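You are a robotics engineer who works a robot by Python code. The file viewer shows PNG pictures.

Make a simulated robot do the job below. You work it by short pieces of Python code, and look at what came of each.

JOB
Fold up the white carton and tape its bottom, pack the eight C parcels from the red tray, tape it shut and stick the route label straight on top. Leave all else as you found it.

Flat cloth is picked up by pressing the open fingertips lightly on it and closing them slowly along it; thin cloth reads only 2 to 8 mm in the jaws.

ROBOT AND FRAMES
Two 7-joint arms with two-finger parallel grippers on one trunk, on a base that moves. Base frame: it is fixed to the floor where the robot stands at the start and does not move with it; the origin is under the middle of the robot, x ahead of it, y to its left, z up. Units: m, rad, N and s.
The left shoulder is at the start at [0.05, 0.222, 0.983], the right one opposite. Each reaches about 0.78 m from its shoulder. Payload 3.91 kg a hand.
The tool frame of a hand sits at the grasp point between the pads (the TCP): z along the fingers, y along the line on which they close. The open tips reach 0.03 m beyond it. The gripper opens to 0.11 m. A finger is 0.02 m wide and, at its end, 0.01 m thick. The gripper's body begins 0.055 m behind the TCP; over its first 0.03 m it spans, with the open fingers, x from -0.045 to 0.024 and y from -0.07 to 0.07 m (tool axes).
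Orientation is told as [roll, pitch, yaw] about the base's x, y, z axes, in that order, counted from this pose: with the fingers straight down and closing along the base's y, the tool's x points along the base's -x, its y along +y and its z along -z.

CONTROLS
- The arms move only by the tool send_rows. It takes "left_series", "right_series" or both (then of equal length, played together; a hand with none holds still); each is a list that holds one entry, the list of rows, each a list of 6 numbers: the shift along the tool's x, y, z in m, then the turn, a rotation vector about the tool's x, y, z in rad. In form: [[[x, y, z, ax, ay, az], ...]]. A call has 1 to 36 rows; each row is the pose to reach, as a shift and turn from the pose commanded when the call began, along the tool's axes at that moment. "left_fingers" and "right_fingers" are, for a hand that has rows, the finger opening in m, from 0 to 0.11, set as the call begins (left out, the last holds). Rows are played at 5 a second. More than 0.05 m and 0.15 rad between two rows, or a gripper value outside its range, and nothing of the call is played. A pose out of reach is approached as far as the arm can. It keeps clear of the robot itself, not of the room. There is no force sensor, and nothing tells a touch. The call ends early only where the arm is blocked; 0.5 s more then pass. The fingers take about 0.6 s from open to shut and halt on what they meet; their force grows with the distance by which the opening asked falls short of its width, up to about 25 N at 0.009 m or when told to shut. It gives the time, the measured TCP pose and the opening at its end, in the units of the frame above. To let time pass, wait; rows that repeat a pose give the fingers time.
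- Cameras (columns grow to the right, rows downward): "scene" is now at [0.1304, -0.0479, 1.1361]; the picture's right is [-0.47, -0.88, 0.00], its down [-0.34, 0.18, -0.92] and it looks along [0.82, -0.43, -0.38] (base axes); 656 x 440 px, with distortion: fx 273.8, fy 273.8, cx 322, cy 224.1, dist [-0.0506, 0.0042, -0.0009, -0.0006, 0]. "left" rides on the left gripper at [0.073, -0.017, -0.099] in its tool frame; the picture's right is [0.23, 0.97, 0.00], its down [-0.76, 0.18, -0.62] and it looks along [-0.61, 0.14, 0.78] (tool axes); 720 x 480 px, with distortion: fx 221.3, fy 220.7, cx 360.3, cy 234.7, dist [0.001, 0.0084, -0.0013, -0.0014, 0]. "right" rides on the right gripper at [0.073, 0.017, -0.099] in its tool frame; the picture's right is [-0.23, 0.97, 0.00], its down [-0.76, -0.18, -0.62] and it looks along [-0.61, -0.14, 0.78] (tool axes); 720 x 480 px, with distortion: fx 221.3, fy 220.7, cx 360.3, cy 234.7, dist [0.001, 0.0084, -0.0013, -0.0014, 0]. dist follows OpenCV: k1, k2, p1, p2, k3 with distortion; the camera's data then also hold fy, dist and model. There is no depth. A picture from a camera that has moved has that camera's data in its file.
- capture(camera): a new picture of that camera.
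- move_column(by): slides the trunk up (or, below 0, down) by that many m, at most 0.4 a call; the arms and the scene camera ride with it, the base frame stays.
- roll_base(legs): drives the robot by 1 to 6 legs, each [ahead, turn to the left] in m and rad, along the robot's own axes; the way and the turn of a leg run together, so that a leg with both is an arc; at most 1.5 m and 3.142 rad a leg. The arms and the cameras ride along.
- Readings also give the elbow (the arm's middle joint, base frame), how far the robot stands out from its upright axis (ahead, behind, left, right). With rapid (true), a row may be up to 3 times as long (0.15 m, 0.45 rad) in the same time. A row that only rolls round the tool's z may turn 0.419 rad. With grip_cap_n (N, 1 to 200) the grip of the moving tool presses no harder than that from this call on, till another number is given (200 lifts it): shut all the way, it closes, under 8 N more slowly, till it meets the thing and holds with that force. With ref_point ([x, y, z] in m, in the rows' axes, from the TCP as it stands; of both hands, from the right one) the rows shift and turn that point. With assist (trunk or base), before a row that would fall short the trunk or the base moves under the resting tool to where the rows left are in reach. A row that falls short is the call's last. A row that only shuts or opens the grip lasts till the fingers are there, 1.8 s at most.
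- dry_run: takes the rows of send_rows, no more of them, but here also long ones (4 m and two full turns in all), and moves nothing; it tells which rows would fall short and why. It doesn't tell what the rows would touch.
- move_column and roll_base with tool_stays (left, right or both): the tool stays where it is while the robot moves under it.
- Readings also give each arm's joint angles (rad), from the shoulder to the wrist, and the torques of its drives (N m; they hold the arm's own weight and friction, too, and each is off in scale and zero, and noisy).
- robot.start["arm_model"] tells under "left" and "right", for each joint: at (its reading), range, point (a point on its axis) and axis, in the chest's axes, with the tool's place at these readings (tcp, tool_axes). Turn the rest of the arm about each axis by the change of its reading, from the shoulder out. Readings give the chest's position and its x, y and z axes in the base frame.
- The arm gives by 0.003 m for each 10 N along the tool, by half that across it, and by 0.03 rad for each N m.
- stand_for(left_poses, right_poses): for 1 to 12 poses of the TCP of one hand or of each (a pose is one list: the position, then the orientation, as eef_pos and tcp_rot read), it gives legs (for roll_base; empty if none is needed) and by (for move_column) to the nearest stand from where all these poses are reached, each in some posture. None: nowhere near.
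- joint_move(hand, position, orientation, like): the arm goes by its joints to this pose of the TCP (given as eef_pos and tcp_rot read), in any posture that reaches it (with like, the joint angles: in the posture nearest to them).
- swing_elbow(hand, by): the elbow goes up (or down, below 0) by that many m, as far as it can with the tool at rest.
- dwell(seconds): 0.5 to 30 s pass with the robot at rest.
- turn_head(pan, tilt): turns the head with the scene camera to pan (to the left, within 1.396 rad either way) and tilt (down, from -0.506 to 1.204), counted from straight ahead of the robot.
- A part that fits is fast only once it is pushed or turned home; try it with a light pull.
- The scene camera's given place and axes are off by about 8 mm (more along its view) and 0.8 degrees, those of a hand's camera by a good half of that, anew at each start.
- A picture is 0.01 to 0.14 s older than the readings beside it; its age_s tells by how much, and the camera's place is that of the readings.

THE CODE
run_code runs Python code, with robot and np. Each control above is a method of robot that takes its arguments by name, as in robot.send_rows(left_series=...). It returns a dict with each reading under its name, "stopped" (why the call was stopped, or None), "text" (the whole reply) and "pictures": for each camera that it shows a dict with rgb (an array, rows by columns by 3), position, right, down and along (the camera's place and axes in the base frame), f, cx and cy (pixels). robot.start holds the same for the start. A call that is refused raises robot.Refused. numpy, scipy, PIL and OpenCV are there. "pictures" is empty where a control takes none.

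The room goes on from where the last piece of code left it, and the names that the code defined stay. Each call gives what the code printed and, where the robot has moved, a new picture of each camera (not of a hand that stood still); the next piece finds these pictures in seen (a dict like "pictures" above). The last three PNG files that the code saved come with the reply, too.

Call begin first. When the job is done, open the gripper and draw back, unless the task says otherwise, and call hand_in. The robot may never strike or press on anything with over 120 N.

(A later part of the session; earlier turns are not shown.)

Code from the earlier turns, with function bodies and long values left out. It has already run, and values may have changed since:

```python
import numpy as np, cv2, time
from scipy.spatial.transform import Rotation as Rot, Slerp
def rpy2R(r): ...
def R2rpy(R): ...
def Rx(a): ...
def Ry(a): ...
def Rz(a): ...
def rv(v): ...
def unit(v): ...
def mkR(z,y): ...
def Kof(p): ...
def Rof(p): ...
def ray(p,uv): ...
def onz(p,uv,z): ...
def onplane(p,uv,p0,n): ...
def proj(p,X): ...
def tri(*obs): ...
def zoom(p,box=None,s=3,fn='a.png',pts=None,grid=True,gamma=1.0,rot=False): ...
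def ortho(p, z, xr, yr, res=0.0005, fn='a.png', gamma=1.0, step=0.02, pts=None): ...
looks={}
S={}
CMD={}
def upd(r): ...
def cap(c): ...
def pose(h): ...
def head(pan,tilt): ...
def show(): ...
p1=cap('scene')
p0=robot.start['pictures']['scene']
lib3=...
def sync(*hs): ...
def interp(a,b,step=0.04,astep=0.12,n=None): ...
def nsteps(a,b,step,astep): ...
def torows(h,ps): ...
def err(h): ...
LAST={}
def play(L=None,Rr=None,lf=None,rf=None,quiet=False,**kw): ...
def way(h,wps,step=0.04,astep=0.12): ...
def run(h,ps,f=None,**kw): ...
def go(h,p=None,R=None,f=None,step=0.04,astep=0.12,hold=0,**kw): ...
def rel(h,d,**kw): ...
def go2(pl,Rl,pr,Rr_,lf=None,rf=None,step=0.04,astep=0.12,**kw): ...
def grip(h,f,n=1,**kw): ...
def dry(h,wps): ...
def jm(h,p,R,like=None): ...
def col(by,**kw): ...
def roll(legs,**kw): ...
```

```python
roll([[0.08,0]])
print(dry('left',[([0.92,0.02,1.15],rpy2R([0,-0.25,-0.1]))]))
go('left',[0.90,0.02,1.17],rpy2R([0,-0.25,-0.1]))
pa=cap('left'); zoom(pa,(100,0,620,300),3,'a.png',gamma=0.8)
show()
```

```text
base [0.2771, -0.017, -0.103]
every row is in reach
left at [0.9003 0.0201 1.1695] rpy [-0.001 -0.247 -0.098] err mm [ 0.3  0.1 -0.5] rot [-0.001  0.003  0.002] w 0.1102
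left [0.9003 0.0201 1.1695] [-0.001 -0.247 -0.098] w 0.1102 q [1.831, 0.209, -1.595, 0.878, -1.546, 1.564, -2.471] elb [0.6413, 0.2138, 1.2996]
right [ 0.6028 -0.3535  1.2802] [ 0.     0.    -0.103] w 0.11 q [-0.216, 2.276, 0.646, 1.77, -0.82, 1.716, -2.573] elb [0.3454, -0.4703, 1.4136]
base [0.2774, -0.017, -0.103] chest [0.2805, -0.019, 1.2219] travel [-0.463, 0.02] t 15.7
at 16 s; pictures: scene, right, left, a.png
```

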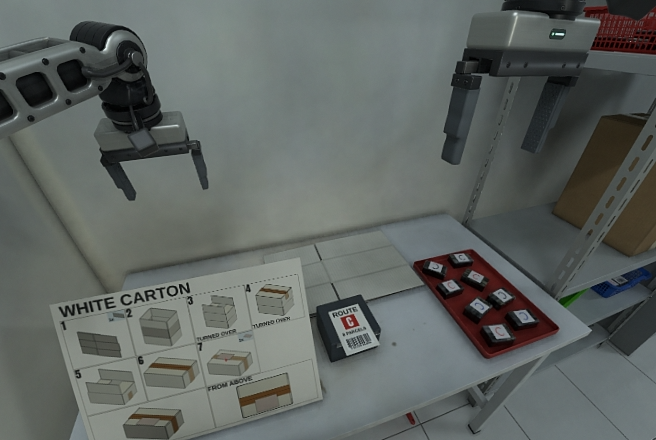

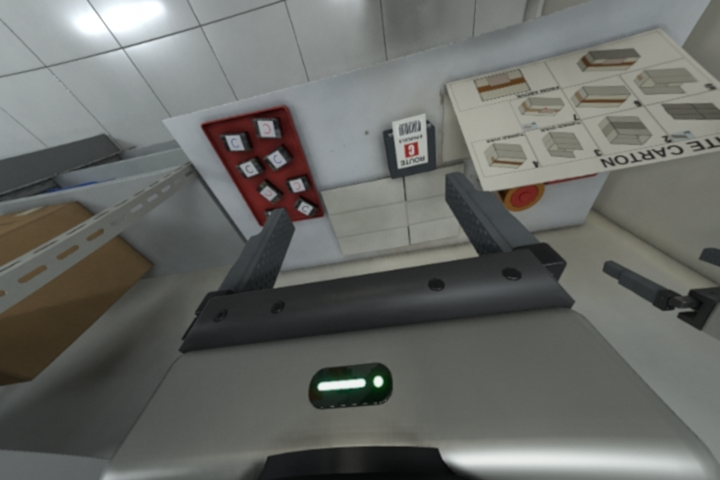

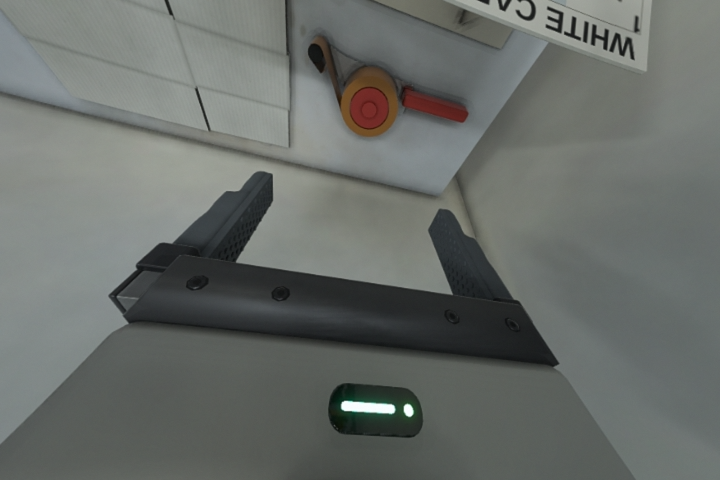

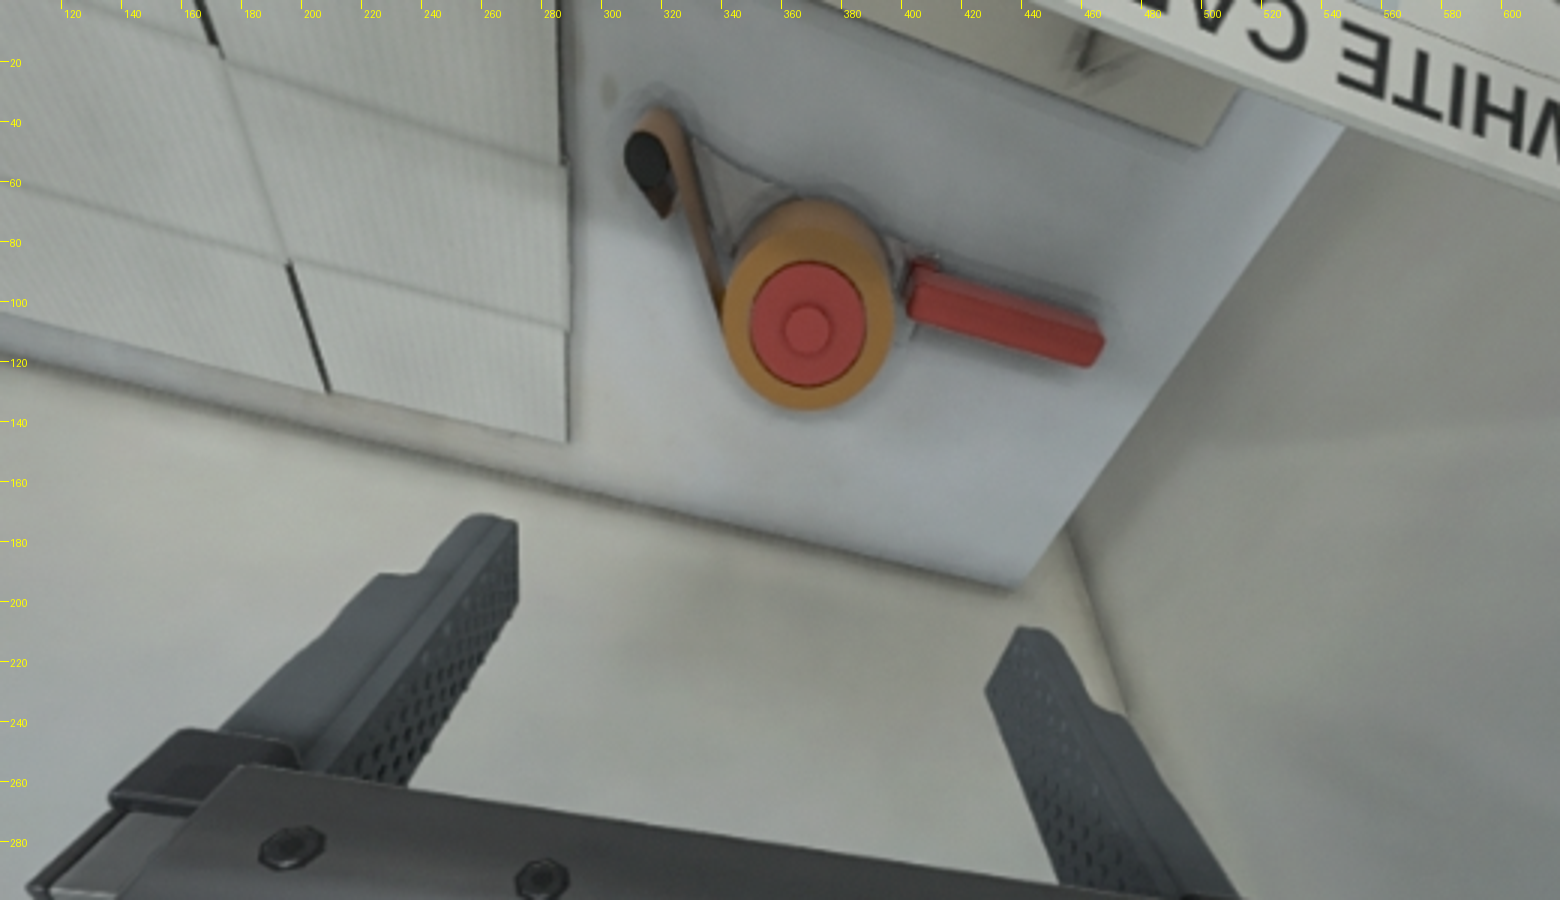

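```python
pr=cap('right'); ps=cap('scene')
ortho(pa,0.75,(0.75,1.2),(-0.4,0.35),res=0.0005,fn='a.png',step=0.05)
ortho(pr,0.755,(0.5,1.15),(-0.9,0.0),res=0.0006,fn='b.png',step=0.05)
head(0.25,0.85); pc=cap('scene'); zoom(pc,(130,100,530,400),4,'c.png',grid=False)
```

```text
at 17 s; pictures: scene, a.png, b.png, c.png
```

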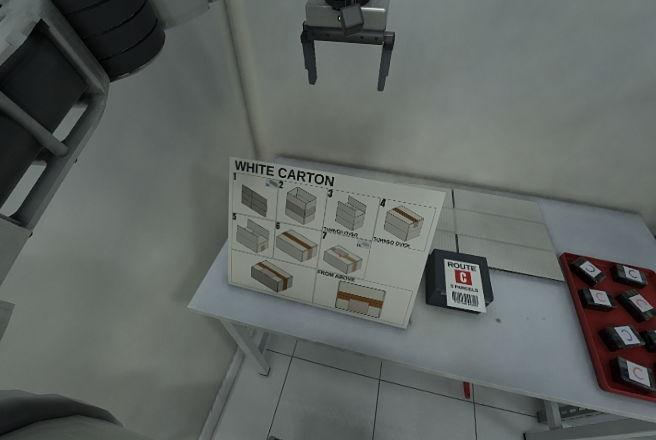

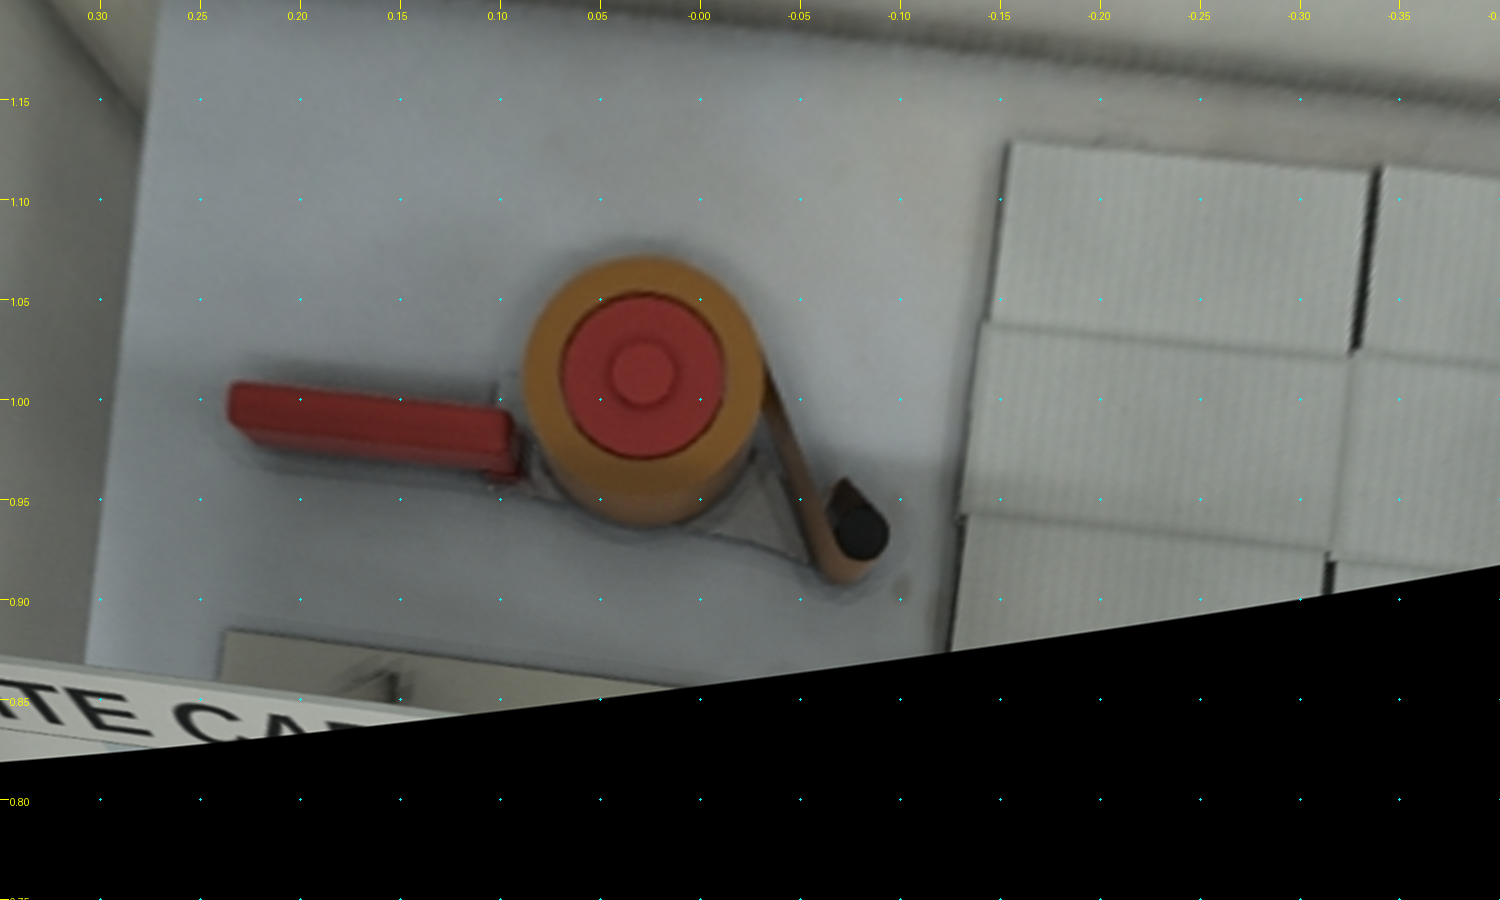

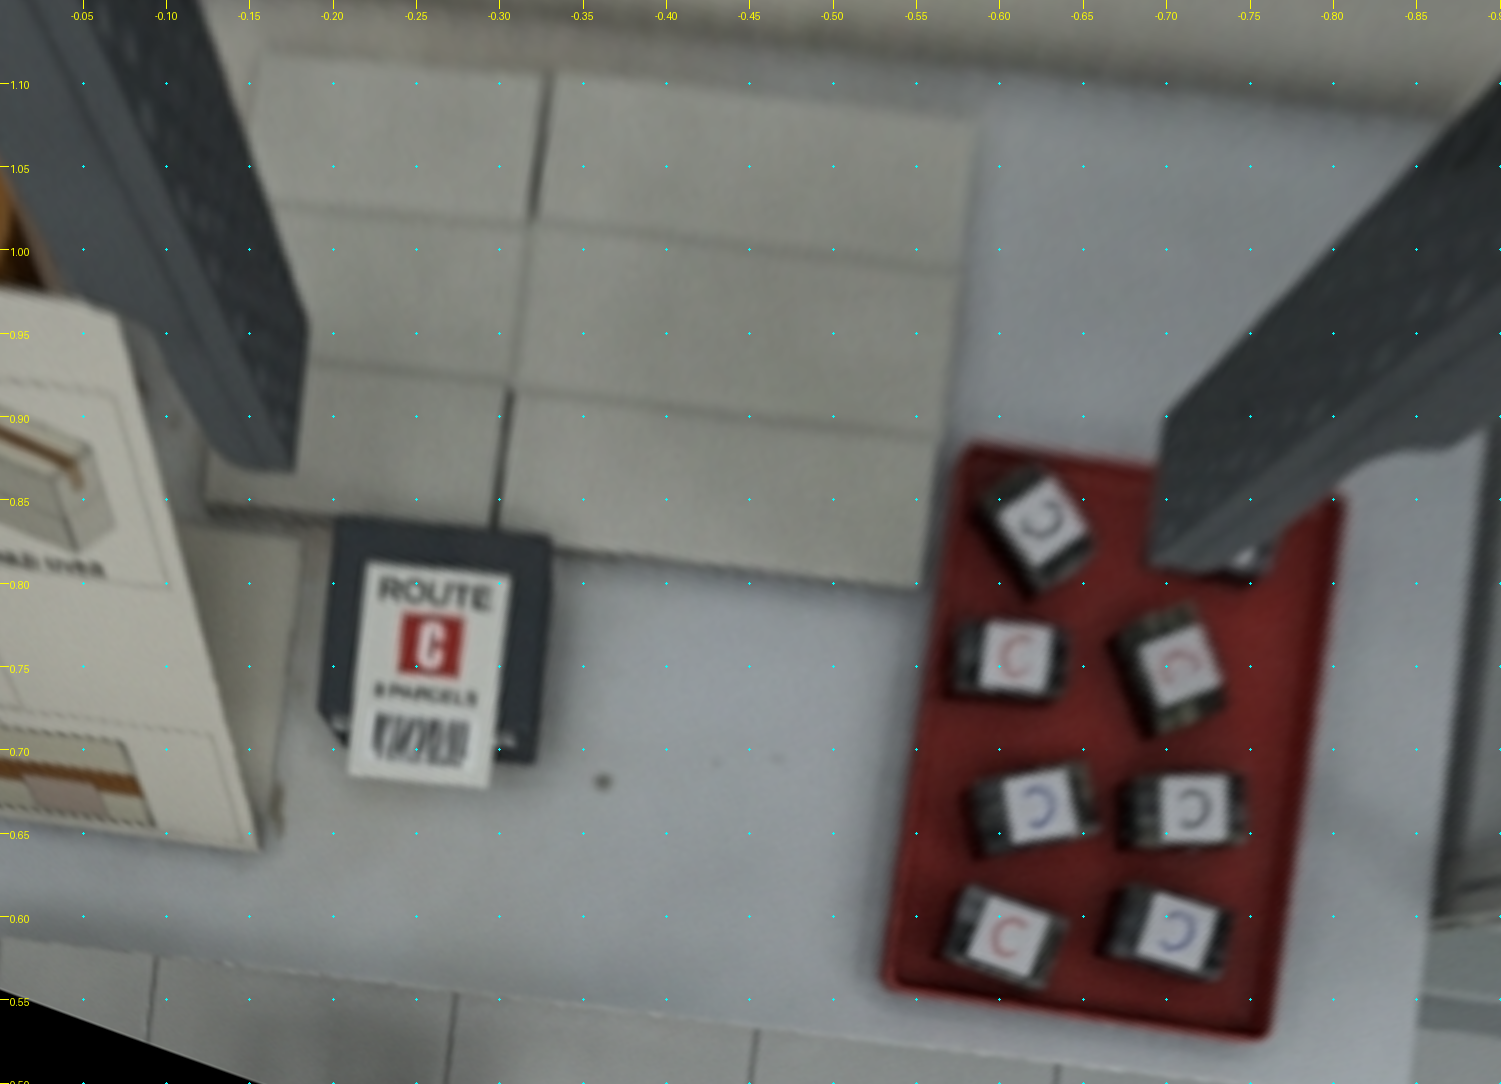

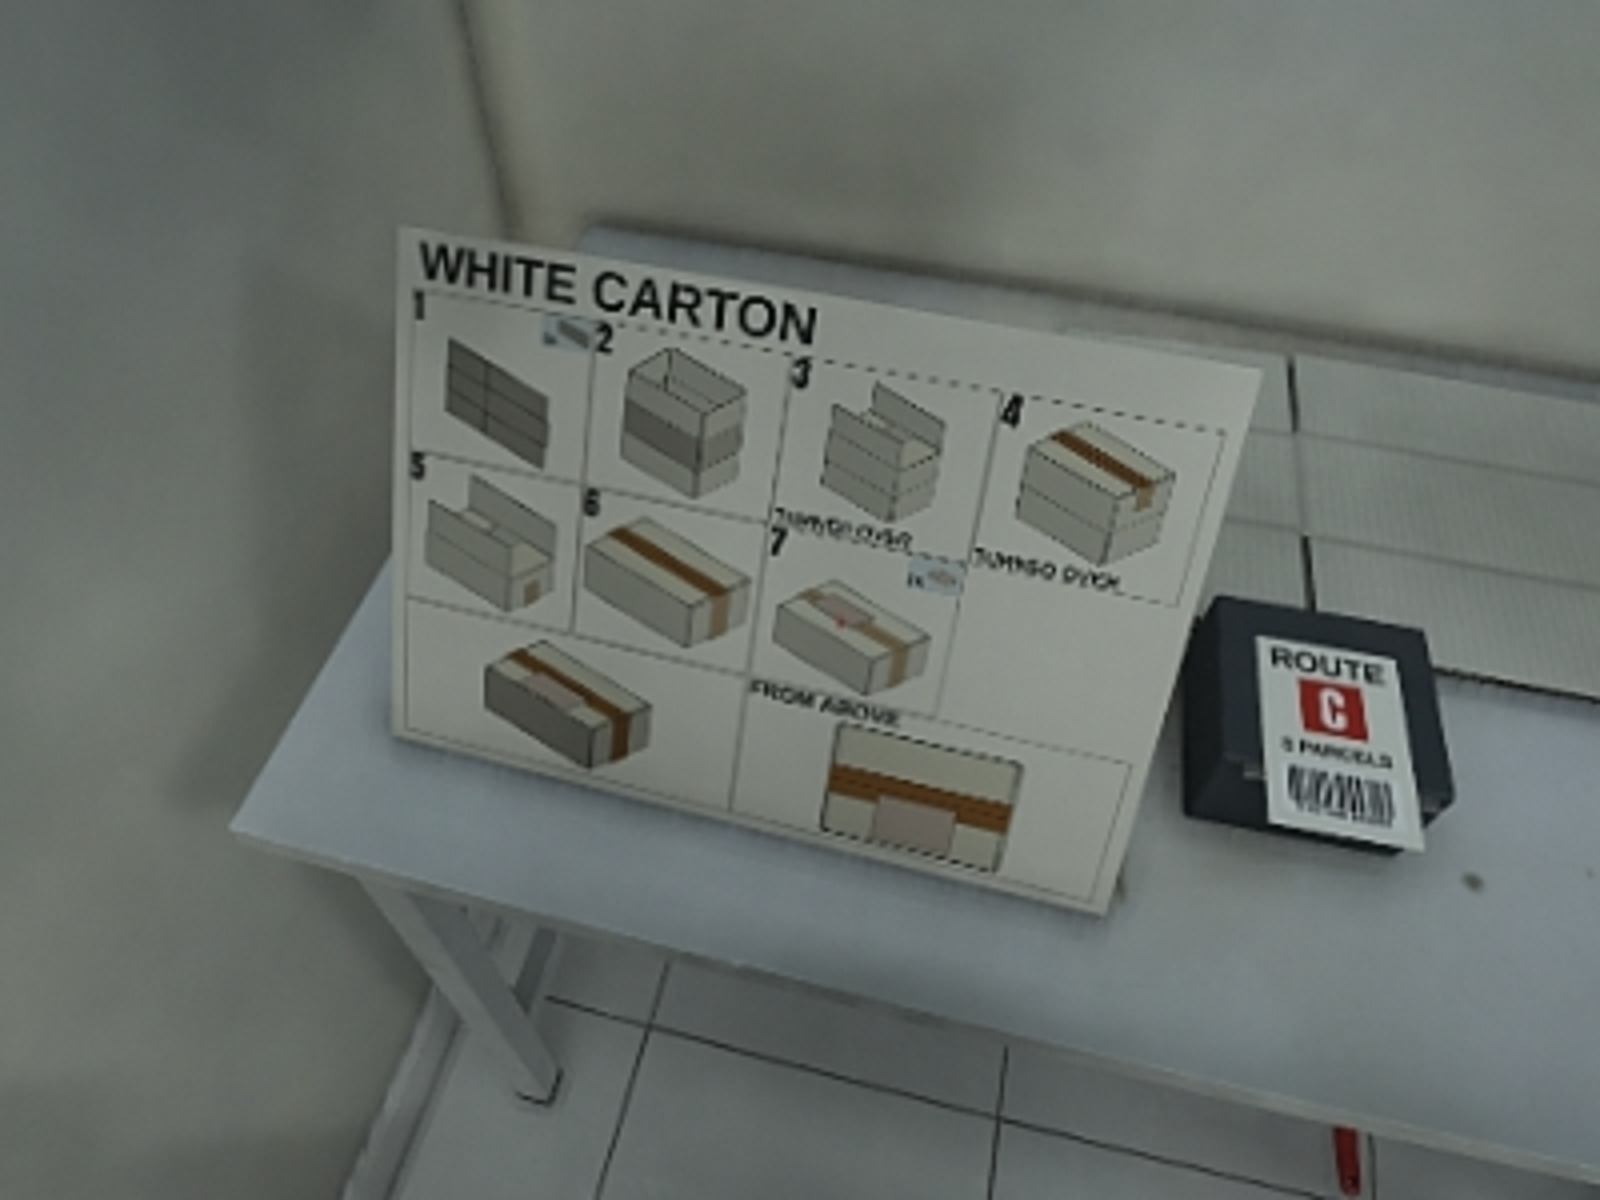

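```python
t=[([0.98,-0.02,1.05],rpy2R([0,0.15,-0.1]))]
print(dry('left',t))
print(dry('left',[([0.96,-0.05,1.05],rpy2R([0,0.0,-0.1]))]))
print(dry('left',[([0.96,-0.10,1.0],rpy2R([0,0.0,0.8]))]))
```

```text
left hand would fall short: row 1 (row 1: the arm is stretched; short by 0.105 m and 0.279 rad; no clear posture reaches the last pose from here; it does with the base 0.2 m ahead and 0.0 to the left; with assist the robot looks for a place from which the rows are in reach)
left hand would fall short: row 1 (row 1: the arm is stretched; short by 0.09 m and 0.14 rad; no clear posture reaches the last pose from here; it does with the base 0.2 m ahead and 0.0 to the left; with assist the robot looks for a place from which the rows are in reach)
left hand would fall short: row 1, 2 (row 1: joint 4 at its end (1 is at the shoulder); short by 0.031 m and 0.14 rad; no clear posture reaches the last pose from here; it does with the base 0.2 m ahead and 0.0 to the left; with assist the robot looks for a place from which the rows are in reach)
at 17 s; pictures: scene
```

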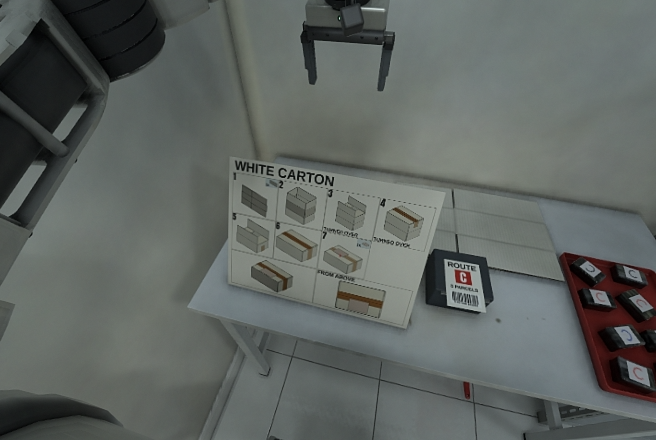

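```python
go('left',[0.72,0.1,1.25],rpy2R([0,-0.1,-0.1]))
t=[([0.62,-0.30,1.2],rpy2R([0,0.75,0.3]))]
print(dry('right',t))
go('right',*t[0])
pb=cap('right'); zoom(pb,(0,0,720,330),2.2,'a.png',rot=False)
head(0,1.2); pd=cap('scene'); show()
```

```text
left at [0.7214 0.0992 1.2509] rpy [ 0.002 -0.101 -0.098] err mm [ 1.4 -0.8  0.9] rot [ 0.002 -0.001  0.002] w 0.1102
right hand would fall short: row 2 (row 2: joint 2, 6 at its end (1 is at the shoulder); short by 0.014 m and 0.122 rad; another posture of the arm reaches the last pose; with assist the robot looks for a place from which the rows are in reach)
right at [ 0.6176 -0.3071  1.2086] rpy [-0.024  0.64   0.232] err mm [-2.4 -7.1  8.6] rot [ 0.011 -0.111 -0.053] w 0.11
left [0.7216 0.099  1.2507] [ 0.    -0.1   -0.102] w 0.1102 q [2.107, 0.668, -1.553, 1.663, -1.196, 1.82, -2.096] elb [0.5785, 0.3455, 1.3489]
right [ 0.6174 -0.3074  1.2089] [-0.026  0.639  0.23 ] w 0.11 q [-0.738, 2.562, 0.796, 1.566, -0.709, 2.005, -2.806] elb [0.4757, -0.4112, 1.4007]
base [0.2774, -0.017, -0.103] chest [0.2803, -0.0185, 1.2206] travel [-0.463, 0.02] t 21.9
at 22 s; pictures: scene, right, left, a.png
```

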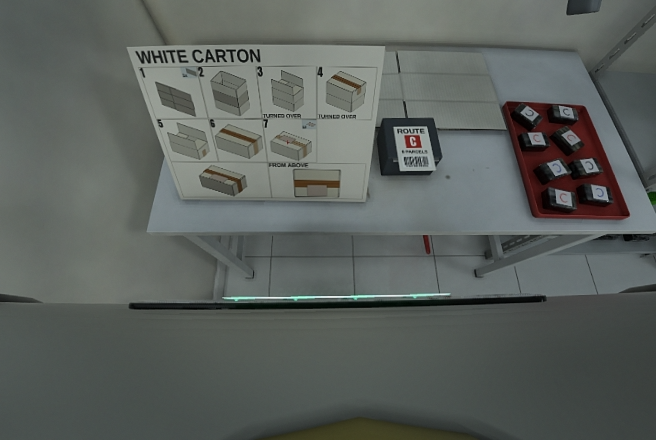

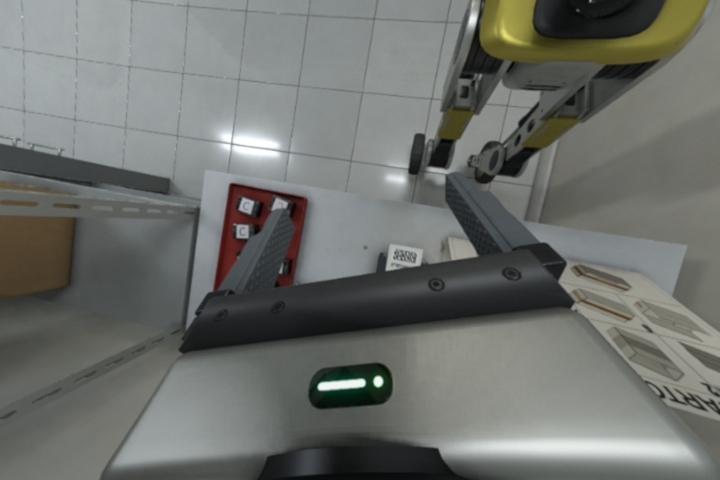

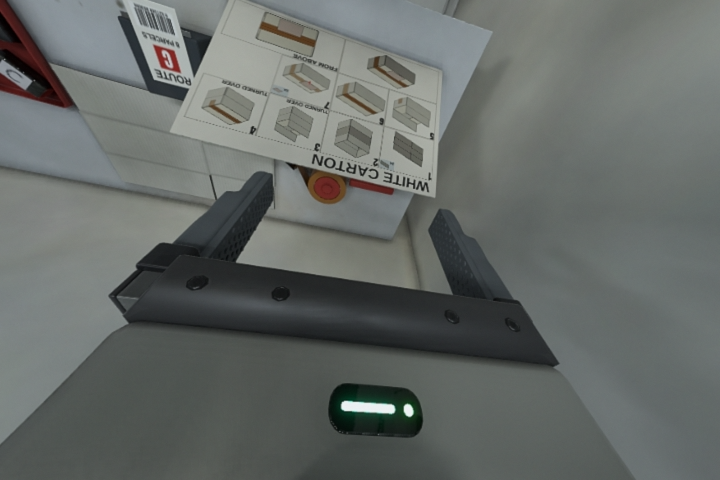

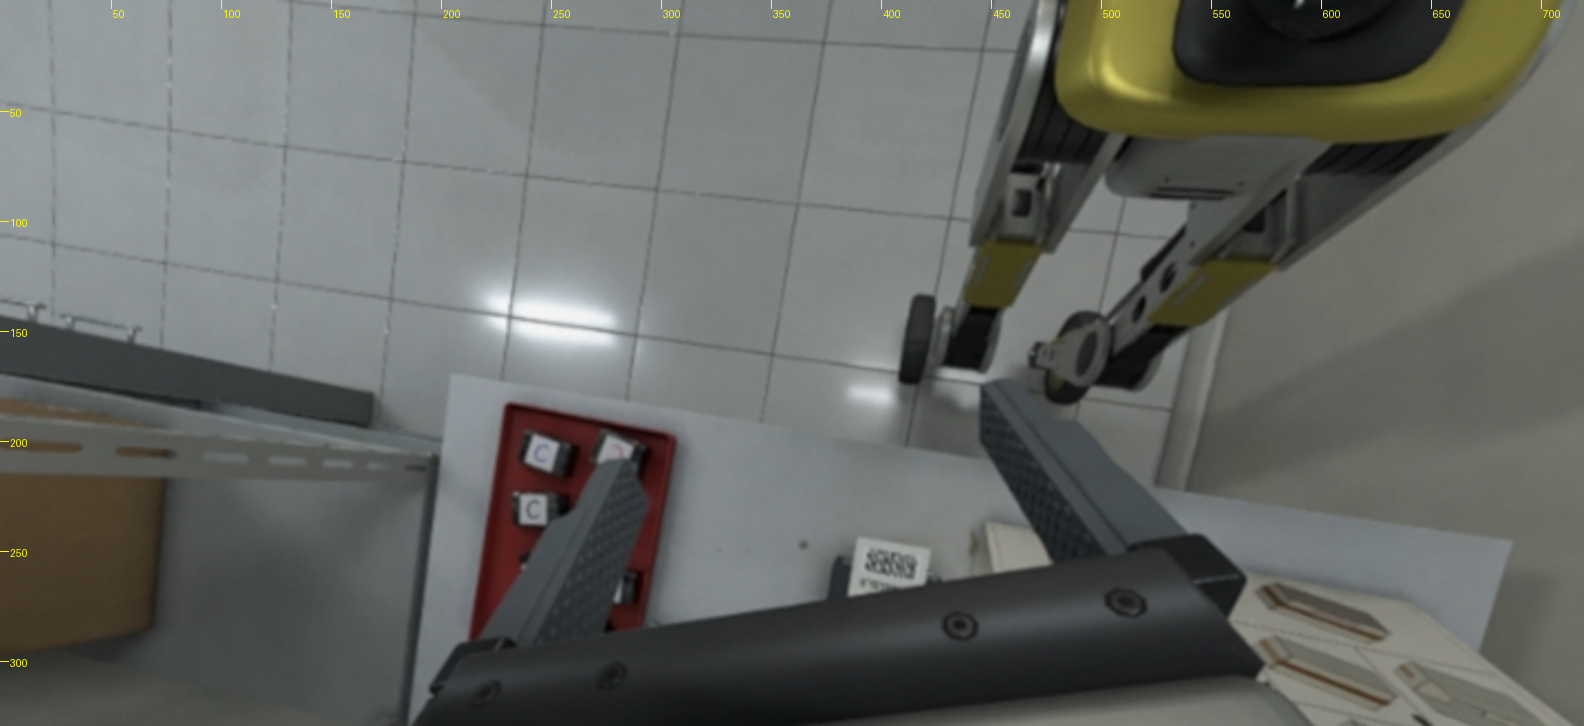

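```python
print(LAST['r']['text'])
sync()
lib4=r'''
AM=robot.start['arm_model']
def fk(h,q,full=False):
    m=AM[h]; R=np.eye(3); t=np.zeros(3); pts=[]; axs=[]
    for i in range(7):
        a=unit(m['axis'][i]); p=np.array(m['point'][i])
        pts.append(R@p+t); axs.append(R@a)
        Q=rv(a*(q[i]-m['at'][i])); t=R@(p-Q@p)+t; R=R@Q
    P=R@np.array(m['tcp'])+t; T=R@np.array(m['tool_axes']).T
    return (P,T,np.array(pts),np.array(axs)) if full else (P,T)
def chest(): return np.array(S['chest position']), np.array(S['chest axes']).T
'''
open('lib4.py','w').write(lib4); exec(lib4)
c,C=chest()
for h in('left','right'):
    P,T,pts,ax=fk(h,S[h+'_joint angles'],True); print(c+C@P,pose(h)[0],R2rpy(C@T),S[h+'_tcp_rot']); print(pts@C.T+c)
print(S['chest axes'])
```

```text
time_s: 20.7
left_eef_pos: [0.7217, 0.0991, 1.2507]
left_tcp_rot: [0.002, -0.099, -0.101]
left_width: 0.1102
left_joint angles: [2.107, 0.668, -1.553, 1.663, -1.196, 1.82, -2.096]
left_joint torques: [10.61, -2.41, 5.16, -2.17, 0.22, -0.14, 0.11]
left_elbow: [0.5785, 0.3455, 1.3489]
right_eef_pos: [0.6176, -0.3071, 1.2086]
right_tcp_rot: [-0.024, 0.64, 0.232]
right_width: 0.11
right_joint angles: [-0.74, 2.564, 0.796, 1.566, -0.709, 2.007, -2.808]
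right_joint torques: [12.14, 1.9, 3.78, -2.26, 0.22, 0.57, 0.04]
right_elbow: [0.4733, -0.4115, 1.4037]
right hand out of reach, approached as far as the arm can: row 8 (row 8: joint 2, 6 at its end (1 is at the shoulder); short by 0.013 m and 0.122 rad)
right joints allow a turn about the tool's z of: [5.76, -0.175]
trunk travel left (down, up): [-0.463, 0.02]
robot x, y, heading: [0.2774, -0.017, -0.103]
stands out: [0.529, 0.293, 0.453, 0.448]
chest position: [0.2805, -0.0184, 1.2206]
chest axes: [[0.9949, -0.1013, -0.0002], [0.1013, 0.9949, -0.0001], [0.0002, 0.0001, 1.0]]
head pan, tilt: [0.25, 0.848]
[0.7214 0.0979 1.2506] [0.7216 0.099  1.2507] [ 0.001  -0.1007 -0.1012] [0.0, -0.1, -0.102]
[[0.346  0.1334 1.2206]
 [0.3526 0.1975 1.2206]
 [0.4181 0.2464 1.2564]
 [0.5798 0.3439 1.3466]
 [0.6295 0.2721 1.3822]
 [0.7023 0.0996 1.4397]
 [0.7078 0.0991 1.3849]]
[ 0.6173 -0.3082  1.2097] [ 0.6174 -0.3074  1.2089] [-0.0258  0.6377  0.2282] [-0.026, 0.639, 0.23]
[[ 0.3141 -0.1806  1.2206]
 [ 0.3075 -0.2446  1.2206]
 [ 0.3526 -0.2984  1.2759]
 [ 0.4745 -0.4135  1.4012]
 [ 0.5619 -0.3783  1.3971]
 [ 0.7264 -0.2779  1.3623]
 [ 0.6948 -0.2866  1.3181]]
[[0.9949, -0.1013, 0.0], [0.1013, 0.9949, 0.0], [0.0, 0.0, 1.0]]
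at 22 s; pictures: none, as the robot has not moved
```

```python
lib5=r'''
def qlim(h): return np.array(AM[h]['range'])
def ik(h,P,T,q0,it=60,wn=0.0,qn=None):
    # chest frame
    q=np.array(q0,float); lim=qlim(h)
    for k in range(it):
        p,R,pts,ax=fk(h,q,True)
        e=np.r_[P-p,0.3*Rot.from_matrix(T@R.T).as_rotvec()]
        if np.linalg.norm(e)<2e-4 and (wn==0 or k>15): break
        J=np.r_[np.cross(ax,p-pts).T,0.3*ax.T]
        free=np.ones(7,bool)
        for _ in range(3):
            Jf=J*free; Ji=Jf.T@np.linalg.inv(Jf@Jf.T+2e-4*np.eye(6)); dq=Ji@e
            if wn and qn is not None: dq+=(np.eye(7)-Ji@Jf)@(wn*(qn-q))*free
            m=np.abs(dq).max()
            if m>0.4: dq*=0.4/m
            bad=((q+dq<lim[:,0])&(q<=lim[:,0]+1e-6))|((q+dq>lim[:,1])&(q>=lim[:,1]-1e-6))
            if not (bad&free).any(): break
            free&=~bad
        q=np.clip(q+dq,lim[:,0],lim[:,1])
    p,R=fk(h,q); e=np.r_[P-p,0.3*Rot.from_matrix(T@R.T).as_rotvec()]
    return q,np.linalg.norm(e)
def tochest(p,R,ch=None):
    c,C=ch or chest(); return C.T@(np.array(p)-c),C.T@R
def margin(h,q):
    l=qlim(h); return np.minimum(q-l[:,0],l[:,1]-q)
def allik(h,p,R,ch=None,n=30,seed=0):
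    P,T=tochest(p,R,ch); rng=np.random.default_rng(seed); l=qlim(h); out=[]
    for i in range(n):
        q,e=ik(h,P,T,rng.uniform(l[:,0],l[:,1]),it=50)
        if e<1e-3 and not any(np.abs(q-o).max()<0.25 for o in out): out.append(q)
    out.sort(key=lambda q:-margin(h,q).min())
    return out
def elbow(h,q,ch=None):
    c,C=ch or chest(); return c+C@fk(h,q,True)[2][3]
def showik(h,p,R,ch=None,n=30,k=8):
    o=allik(h,p,R,ch,n)
    for q in o[:k]: print(np.round(q,2),'m %.2f'%margin(h,q).min(),'elb',np.round(elbow(h,q,ch),2))
    return o
'''
open('lib5.py','w').write(lib5); exec(lib5)
src=open('lib3.py').read().replace("if r.get('stopped'):\n            sync(*hs)","short=[l for l in r['text'].split('\\n') if 'out of reach' in l or 'blocked' in l or 'fall' in l]\n        if short: print('SHORT:',short)\n        if r.get('stopped') or short:\n            sync(*hs)")
open('lib3.py','w').write(src); exec(src)
R=mkR([0.05,0.45,-0.9],[-1,0.1,0])
print(R)
t0=time.time(); showik('right',[0.42,-0.52,1.12],R); print(time.time()-t0)
print(dry('right',[([0.55,-0.4,1.2],rpy2R([0,0,0.5])),([0.42,-0.52,1.12],R)]))
```

```text
[[-0.0889 -0.9948  0.0496]
 [-0.8889  0.1017  0.4467]
 [-0.4494 -0.0044 -0.8933]]
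[ 1.24  2.14 -1.2   1.87 -0.92  1.71  1.37] m 0.30 elb [ 0.15 -0.49  1.27]
[ 0.72  2.3  -1.05  1.86  2.48 -1.45 -2.03] m 0.26 elb [ 0.17 -0.47  1.37]
[ 1.99  0.24  1.55  1.87  0.98  1.8  -0.51] m 0.21 elb [ 0.56 -0.36  1.34]
[ 1.77  2.07 -1.44  1.87 -1.08  1.95  1.53] m 0.06 elb [ 0.16 -0.5   1.2 ]
[ 1.75  0.26  1.43  1.87 -2.03 -2.    2.51] m 0.01 elb [ 0.57 -0.37  1.27]
[ 2.82  0.39  1.94  1.87 -2.82 -1.27 -3.  ] m 0.01 elb [ 0.39 -0.38  1.47]
0.8423783779144287
right hand would fall short: row 3, 4 (row 3: joint 6, 7 at its end (1 is at the shoulder); short by 0.096 m and 0.524 rad; another posture of the arm reaches the last pose; with assist the robot looks for a place from which the rows are in reach)
at 22 s; pictures: scene
```

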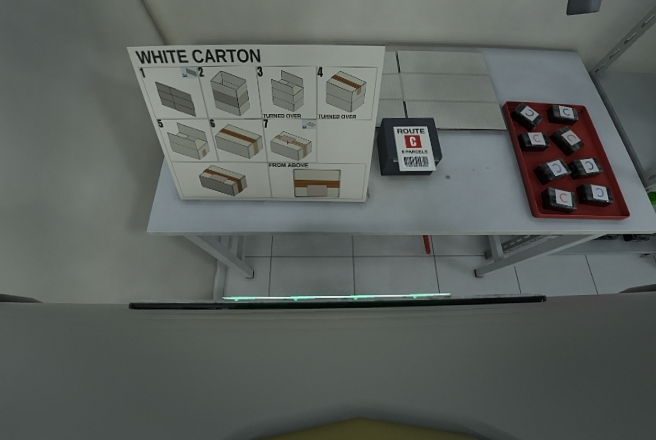

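```python
ch0=(np.zeros(3),np.eye(3))
for h,sg in (('right',-1),('left',1)):
  for yaw in (0,1.57,-1.57,3.14):
    print(h,yaw); showik(h,[0.45,0.15*sg,-0.33],rpy2R([0,0,yaw]),ch0,n=24,k=5)
```

```text
right 0
[ 1.05  0.61 -1.32  1.63  1.15 -1.54  0.98] m 0.47 elb [ 0.27 -0.38 -0.12]
[ 0.99  0.6  -1.23  1.63 -2.04  1.59 -2.19] m 0.42 elb [ 0.27 -0.37 -0.14]
[ 0.63  0.37 -0.67  1.63 -2.46  1.9  -2.45] m 0.10 elb [ 0.23 -0.32 -0.22]
[ 1.87  0.33 -2.52  1.63  1.92 -0.74  1.01] m 0.05 elb [ 0.33 -0.31  0.07]
[ 0.43 -0.4   0.15  1.63 -0.47 -1.99 -0.18] m 0.00 elb [ 0.18 -0.11 -0.24]
right 1.57
[ 0.76  0.49 -0.89  1.63  0.87 -1.78 -0.75] m 0.23 elb [ 0.25 -0.35 -0.19]
[ 0.58  0.3  -0.57  1.63 -2.57  1.95  2.19] m 0.05 elb [ 0.22 -0.3  -0.23]
[ 0.56  0.28 -0.54  1.63  0.54 -1.97 -0.98] m 0.04 elb [ 0.22 -0.29 -0.24]
[ 1.88  0.31 -2.55  1.63 -1.19  0.72  2.56] m 0.01 elb [ 0.33 -0.3   0.07]
[ 0.43 -0.4   0.16  1.63  2.67  1.99  1.39] m 0.00 elb [ 0.18 -0.11 -0.24]
right -1.57
[ 1.46  0.6  -1.89  1.63 -1.69  1.2  -0.5 ] m 0.68 elb [ 0.3  -0.38 -0.03]
[ 1.22  0.63 -1.56  1.63 -1.86  1.4  -0.55] m 0.61 elb [ 0.29 -0.38 -0.09]
[ 1.6   0.55 -2.08  1.63  1.56 -1.08  2.65] m 0.35 elb [ 0.31 -0.36 -0.  ]
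[ 0.69  0.43 -0.79  1.63 -2.36  1.84 -0.81] m 0.17 elb [ 0.24 -0.33 -0.2 ]
[ 1.88  0.31 -2.55  1.63 -1.19  0.72 -0.58] m 0.02 elb [ 0.33 -0.3   0.07]
right 3.14
[ 1.03  0.61 -1.29  1.63 -2.01  1.55  0.97] m 0.45 elb [ 0.27 -0.38 -0.13]
[ 0.81  0.52 -0.97  1.63 -2.21  1.74  0.86] m 0.27 elb [ 0.25 -0.36 -0.18]
[ 0.69  0.43 -0.78  1.63  0.78 -1.84 -2.38] m 0.16 elb [ 0.24 -0.33 -0.2 ]
[ 1.88  0.32 -2.54  1.64 -1.2   0.72  1.  ] m 0.02 elb [ 0.33 -0.3   0.07]
[ 0.43 -0.39  0.15  1.63 -0.46 -2.    2.96] m 0.01 elb [ 0.18 -0.11 -0.24]
left 0
[ 1.05  0.61 -1.32  1.63  1.15 -1.54  0.97] m 0.47 elb [ 0.27  0.38 -0.12]
[ 0.99  0.6  -1.23  1.63 -2.04  1.59 -2.19] m 0.42 elb [ 0.27  0.37 -0.14]
[ 0.63  0.37 -0.67  1.63 -2.46  1.9  -2.45] m 0.10 elb [ 0.23  0.32 -0.22]
[ 1.87  0.33 -2.52  1.63  1.92 -0.74  1.01] m 0.05 elb [0.33 0.31 0.07]
[ 0.43 -0.4   0.15  1.63 -0.47 -2.   -0.18] m 0.00 elb [ 0.18  0.11 -0.24]
left 1.57
[ 1.47  0.6  -1.89  1.63 -1.69  1.2  -0.5 ] m 0.67 elb [ 0.3   0.37 -0.03]
[ 1.22  0.63 -1.56  1.63 -1.87  1.4  -0.55] m 0.61 elb [ 0.29  0.38 -0.09]
[ 1.59  0.55 -2.08  1.63  1.56 -1.08  2.65] m 0.35 elb [ 0.31  0.36 -0.  ]
[ 0.69  0.43 -0.78  1.63 -2.36  1.84 -0.81] m 0.17 elb [ 0.24  0.33 -0.2 ]
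[ 1.88  0.31 -2.55  1.63 -1.19  0.72 -0.58] m 0.02 elb [0.33 0.3  0.07]
left -1.57
[ 0.76  0.49 -0.89  1.63  0.87 -1.78 -0.75] m 0.23 elb [ 0.24  0.35 -0.19]
[ 0.58  0.3  -0.57  1.63 -2.57  1.95  2.19] m 0.05 elb [ 0.22  0.3  -0.23]
[ 0.56  0.28 -0.54  1.63  0.54 -1.97 -0.98] m 0.04 elb [ 0.22  0.29 -0.24]
[ 1.88  0.31 -2.55  1.63 -1.19  0.72  2.56] m 0.01 elb [0.33 0.3  0.07]
[ 0.43 -0.4   0.16  1.63  2.67  1.99  1.39] m 0.00 elb [ 0.18  0.11 -0.24]
left 3.14
[ 1.03  0.61 -1.29  1.63 -2.01  1.55  0.96] m 0.45 elb [ 0.27  0.38 -0.13]
[ 0.81  0.52 -0.97  1.63 -2.21  1.74  0.86] m 0.27 elb [ 0.25  0.36 -0.18]
[ 0.69  0.43 -0.78  1.63  0.78 -1.84 -2.38] m 0.16 elb [ 0.24  0.33 -0.2 ]
[ 1.88  0.32 -2.54  1.63 -1.2   0.72  0.99] m 0.02 elb [0.33 0.3  0.07]
[ 0.43 -0.39  0.15  1.63 -0.46 -2.    2.96] m 0.01 elb [ 0.18  0.11 -0.24]
at 22 s; pictures: none, as the robot has not moved
```

```python
R=rpy2R([0,0,-3.14+0.7])
Rt=mkR([-0.25,0.25,-0.93],R[:,1])
o=showik('right',[0.55,-0.40,1.08],Rt)
jm('right',[0.62,-0.35,1.12],rpy2R([0,0,-1.2]),like=[1.6,0.6,-1.7,1.8,-1.5,1.6,-0.8]); show()
```

```text
[-0.52  1.75  0.55  1.97 -1.09  1.67 -0.3 ] m 0.34 elb [ 0.32 -0.54  1.27]
[ 2.29  1.45 -2.22  1.97 -1.13  1.74 -0.26] m 0.27 elb [ 0.32 -0.54  1.25]
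[-0.25  2.3  -0.11  1.97  2.48 -1.22  2.47] m 0.26 elb [ 0.35 -0.47  1.41]
[-0.91  1.69  0.99  1.97 -1.13  1.74 -0.26] m 0.24 elb [ 0.32 -0.54  1.24]
[ 1.85  1.47 -1.74  1.97 -1.16  1.79 -0.24] m 0.22 elb [ 0.33 -0.54  1.23]
[ 1.6   1.47 -1.47  1.97 -1.17  1.81 -0.23] m 0.20 elb [ 0.33 -0.54  1.22]
[ 2.51 -0.05  2.46  1.97  0.48  1.12 -1.74] m 0.10 elb [ 0.5  -0.26  1.45]
[ 0.83  1.41 -0.63  1.97 -1.23  1.92 -0.19] m 0.09 elb [ 0.33 -0.54  1.19]
right at [ 0.6203 -0.3498  1.1201] [ 0.002  0.001 -1.204] q [1.74, 1.211, -1.457, 2.037, -1.391, 1.782, -1.19]
left [0.7216 0.099  1.2508] [ 0.    -0.1   -0.102] w 0.1102 q [2.108, 0.67, -1.56, 1.667, -1.196, 1.815, -2.096] elb [0.5771, 0.3458, 1.3497]
right [ 0.6203 -0.3498  1.1201] [ 0.002  0.001 -1.204] w 0.11 q [1.74, 1.211, -1.457, 2.037, -1.391, 1.782, -1.19] elb [0.402, -0.5251, 1.2454]
base [0.2774, -0.017, -0.103] chest [0.2806, -0.0179, 1.2226] travel [-0.463, 0.02] t 27.0
at 27 s; pictures: scene, right
```

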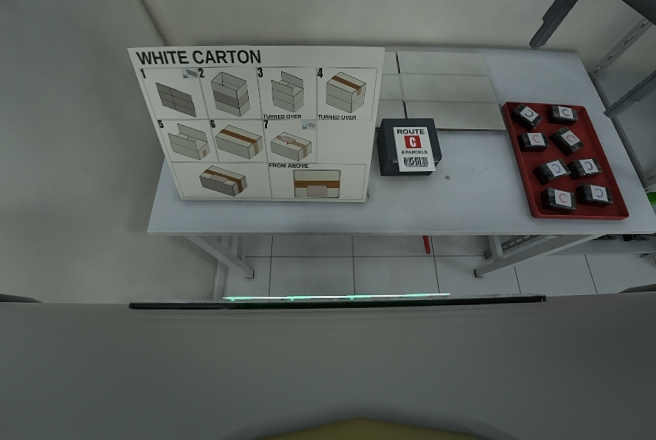

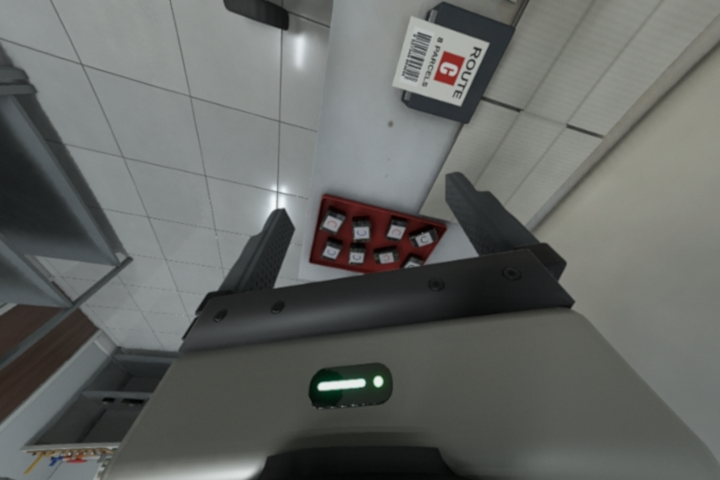

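```python
pl1=cap('right')
go('right',[0.60,-0.40,1.05],rpy2R([0,0,-2.8]))
R=rpy2R([0,0,-3.14-0.9]); Rt=mkR([-0.2,0.3,-0.93],R[:,1])
print(dry('right',[([0.56,-0.40,1.05],R),(None,Rt)]))
go('right',[0.56,-0.40,1.05],R)
go('right',None,Rt)
pb2=cap('right'); zoom(pb2,(0,0,720,330),2.2,'a.png'); zoom(pb,(380,0,720,200),4,'b.png')
```

```text
right at [ 0.5997 -0.4005  1.0497] rpy [-0.003  0.001 -2.8  ] err mm [-0.3 -0.5 -0.3] rot [0.003 0.    0.   ] w 0.11
every row is in reach
right at [ 0.5598 -0.4013  1.0506] rpy [-0.001  0.002  2.246] err mm [-0.2 -1.3  0.6] rot [-0.001 -0.002  0.003] w 0.11
right at [ 0.5598 -0.4018  1.051 ] rpy [-0.031 -0.369  2.251] err mm [-0.2 -1.8  1. ] rot [ 0.001 -0.     0.008] w 0.11
at 34 s; pictures: scene, right, a.png, b.png
```

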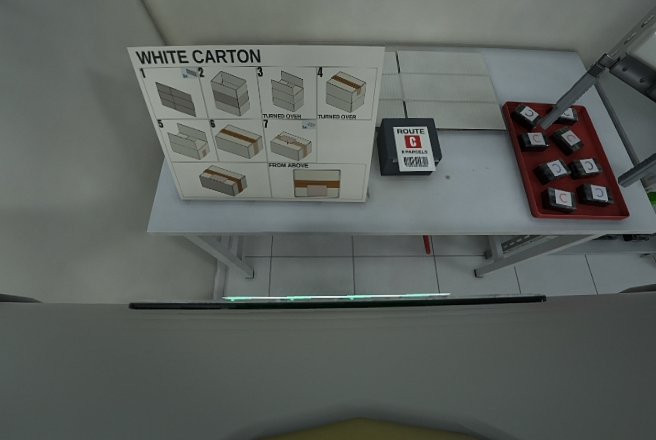

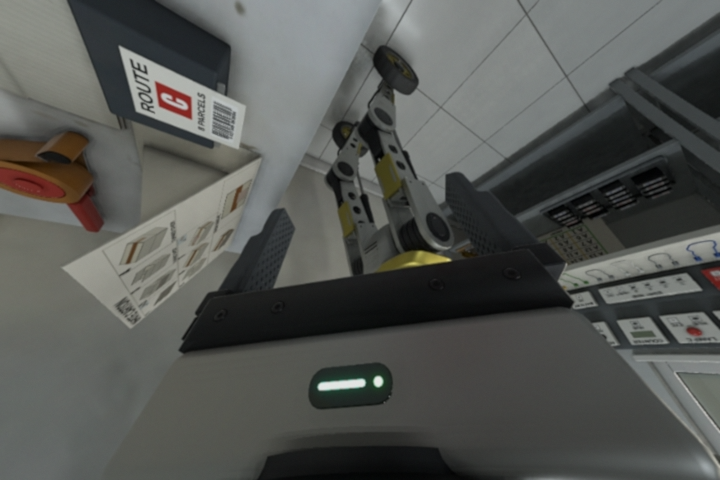

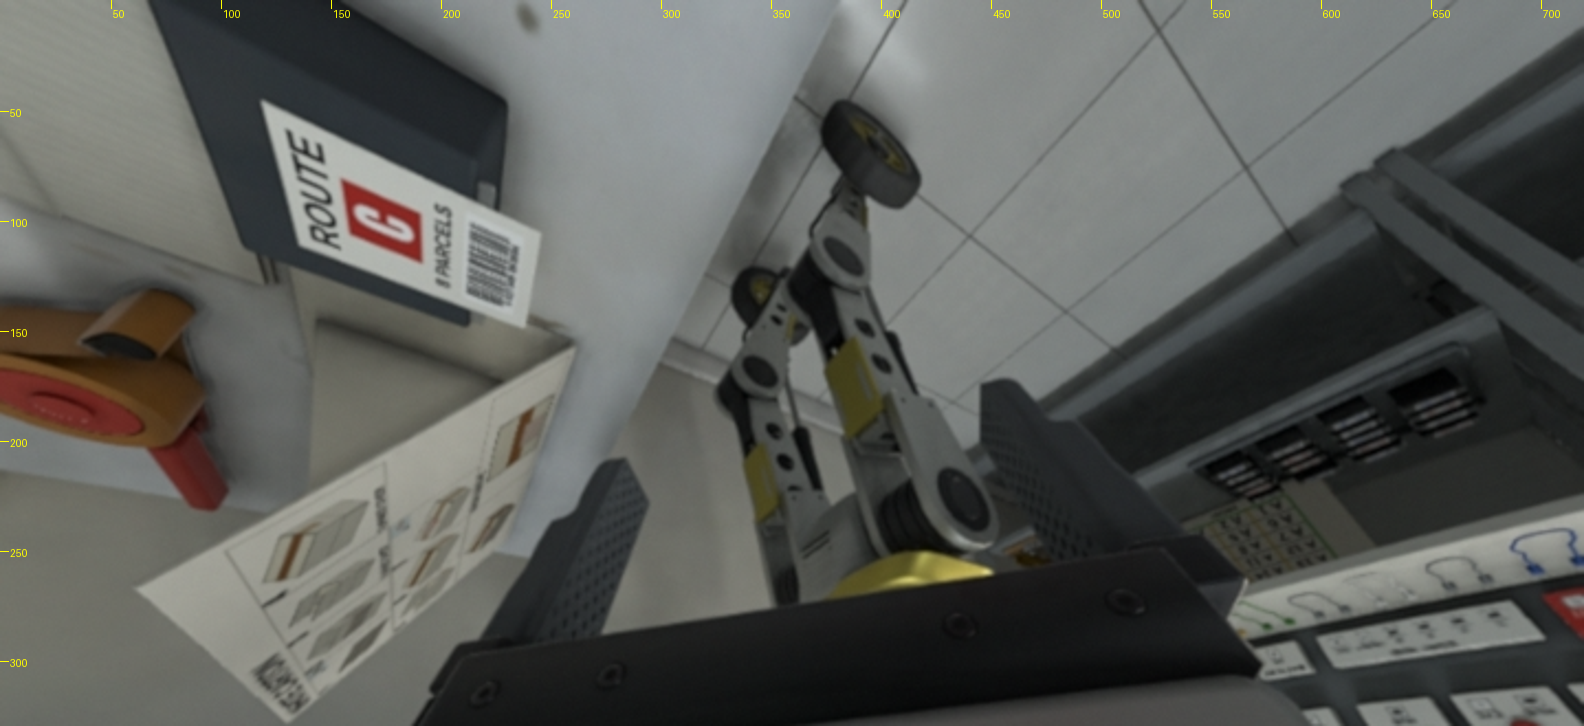

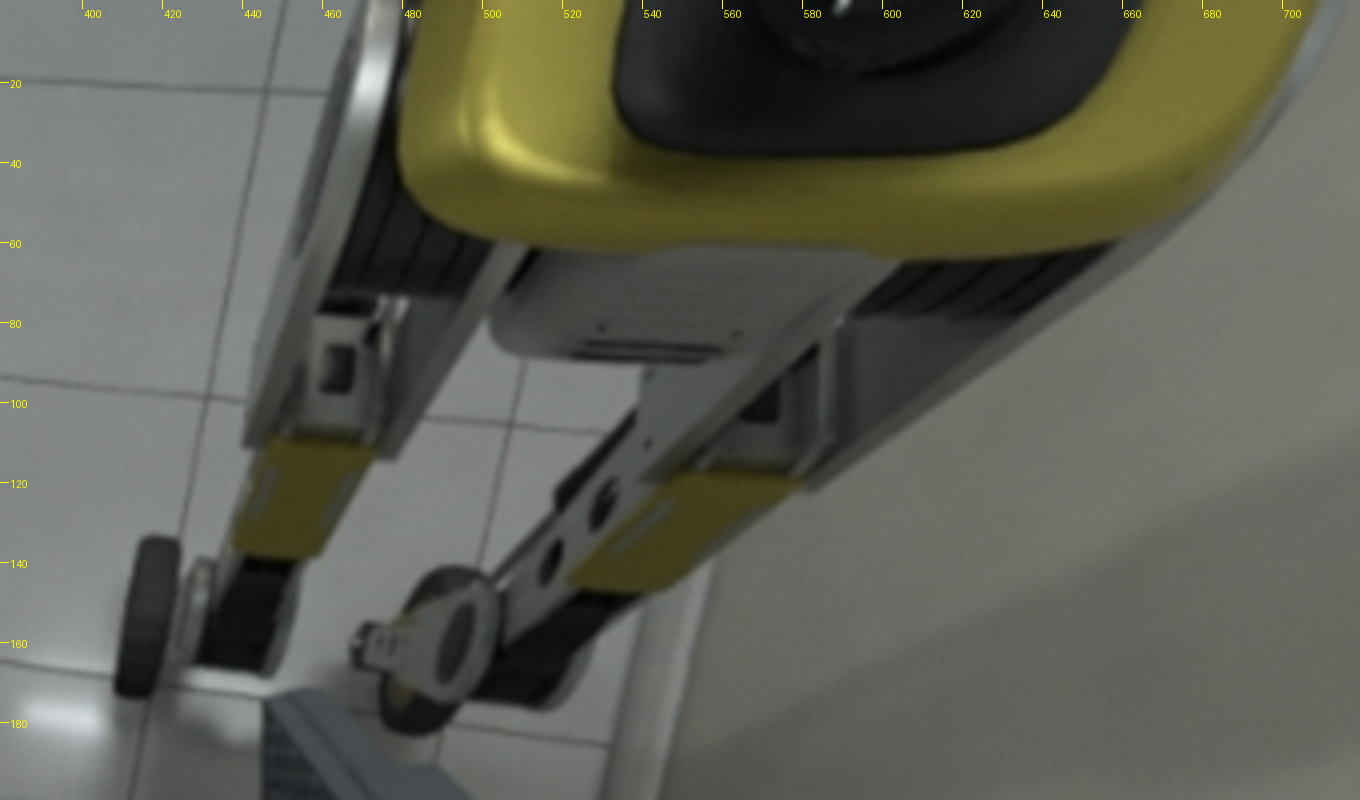

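```python
zoom(pb2,(320,30,470,290),5,'a.png')
c,C=chest()
def ch(X): return C.T@(X-c)
for nm,a,b in [('yellow pad R top outer',(446,109),(402,178)),('yellow pad R top inner',(472,111),(381,190)),('pad R bottom outer',(438,137),(390,154)),('pad R bottom inner',(459,138),(374,165)),('L pad top inner',(548,117),(353,226)),('L pad bottom inner',(521,144),(346,202)),('wheel R',(416,153),(397,68)),('vent R',(523,86),(378,242)),('vent L',(559,87),(364,250))]:
    X,e=tri((pb,a),(pb2,b)); print(nm,ch(X),X[2],e)
```

```text
yellow pad R top outer [ 0.0372 -0.152  -0.5187] 0.7025128198788783 [0.0026, 0.0026]
yellow pad R top inner [ 0.0432 -0.083  -0.5251] 0.6960623586920722 [0.0115, 0.0115]
pad R bottom outer [ 0.0763 -0.154  -0.5883] 0.6329245956184699 [0.0043, 0.0043]
pad R bottom inner [ 0.0713 -0.0875 -0.611 ] 0.6102464499579625 [0.0028, 0.0028]
L pad top inner [ 0.0484  0.0822 -0.5006] 0.7205949907210528 [0.0034, 0.0034]
L pad bottom inner [ 0.0805  0.0728 -0.5836] 0.6376333182826261 [0.0008, 0.0008]
wheel R [-0.0274 -0.1874 -1.1125] 0.10870183415831687 [0.0057, 0.0057]
vent R [ 0.0488 -0.034  -0.3845] 0.836685267485554 [0.0005, 0.0005]
vent L [ 0.0473  0.0319 -0.3899] 0.8312801665498313 [0.0022, 0.0022]
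at 34 s; pictures: a.png
```

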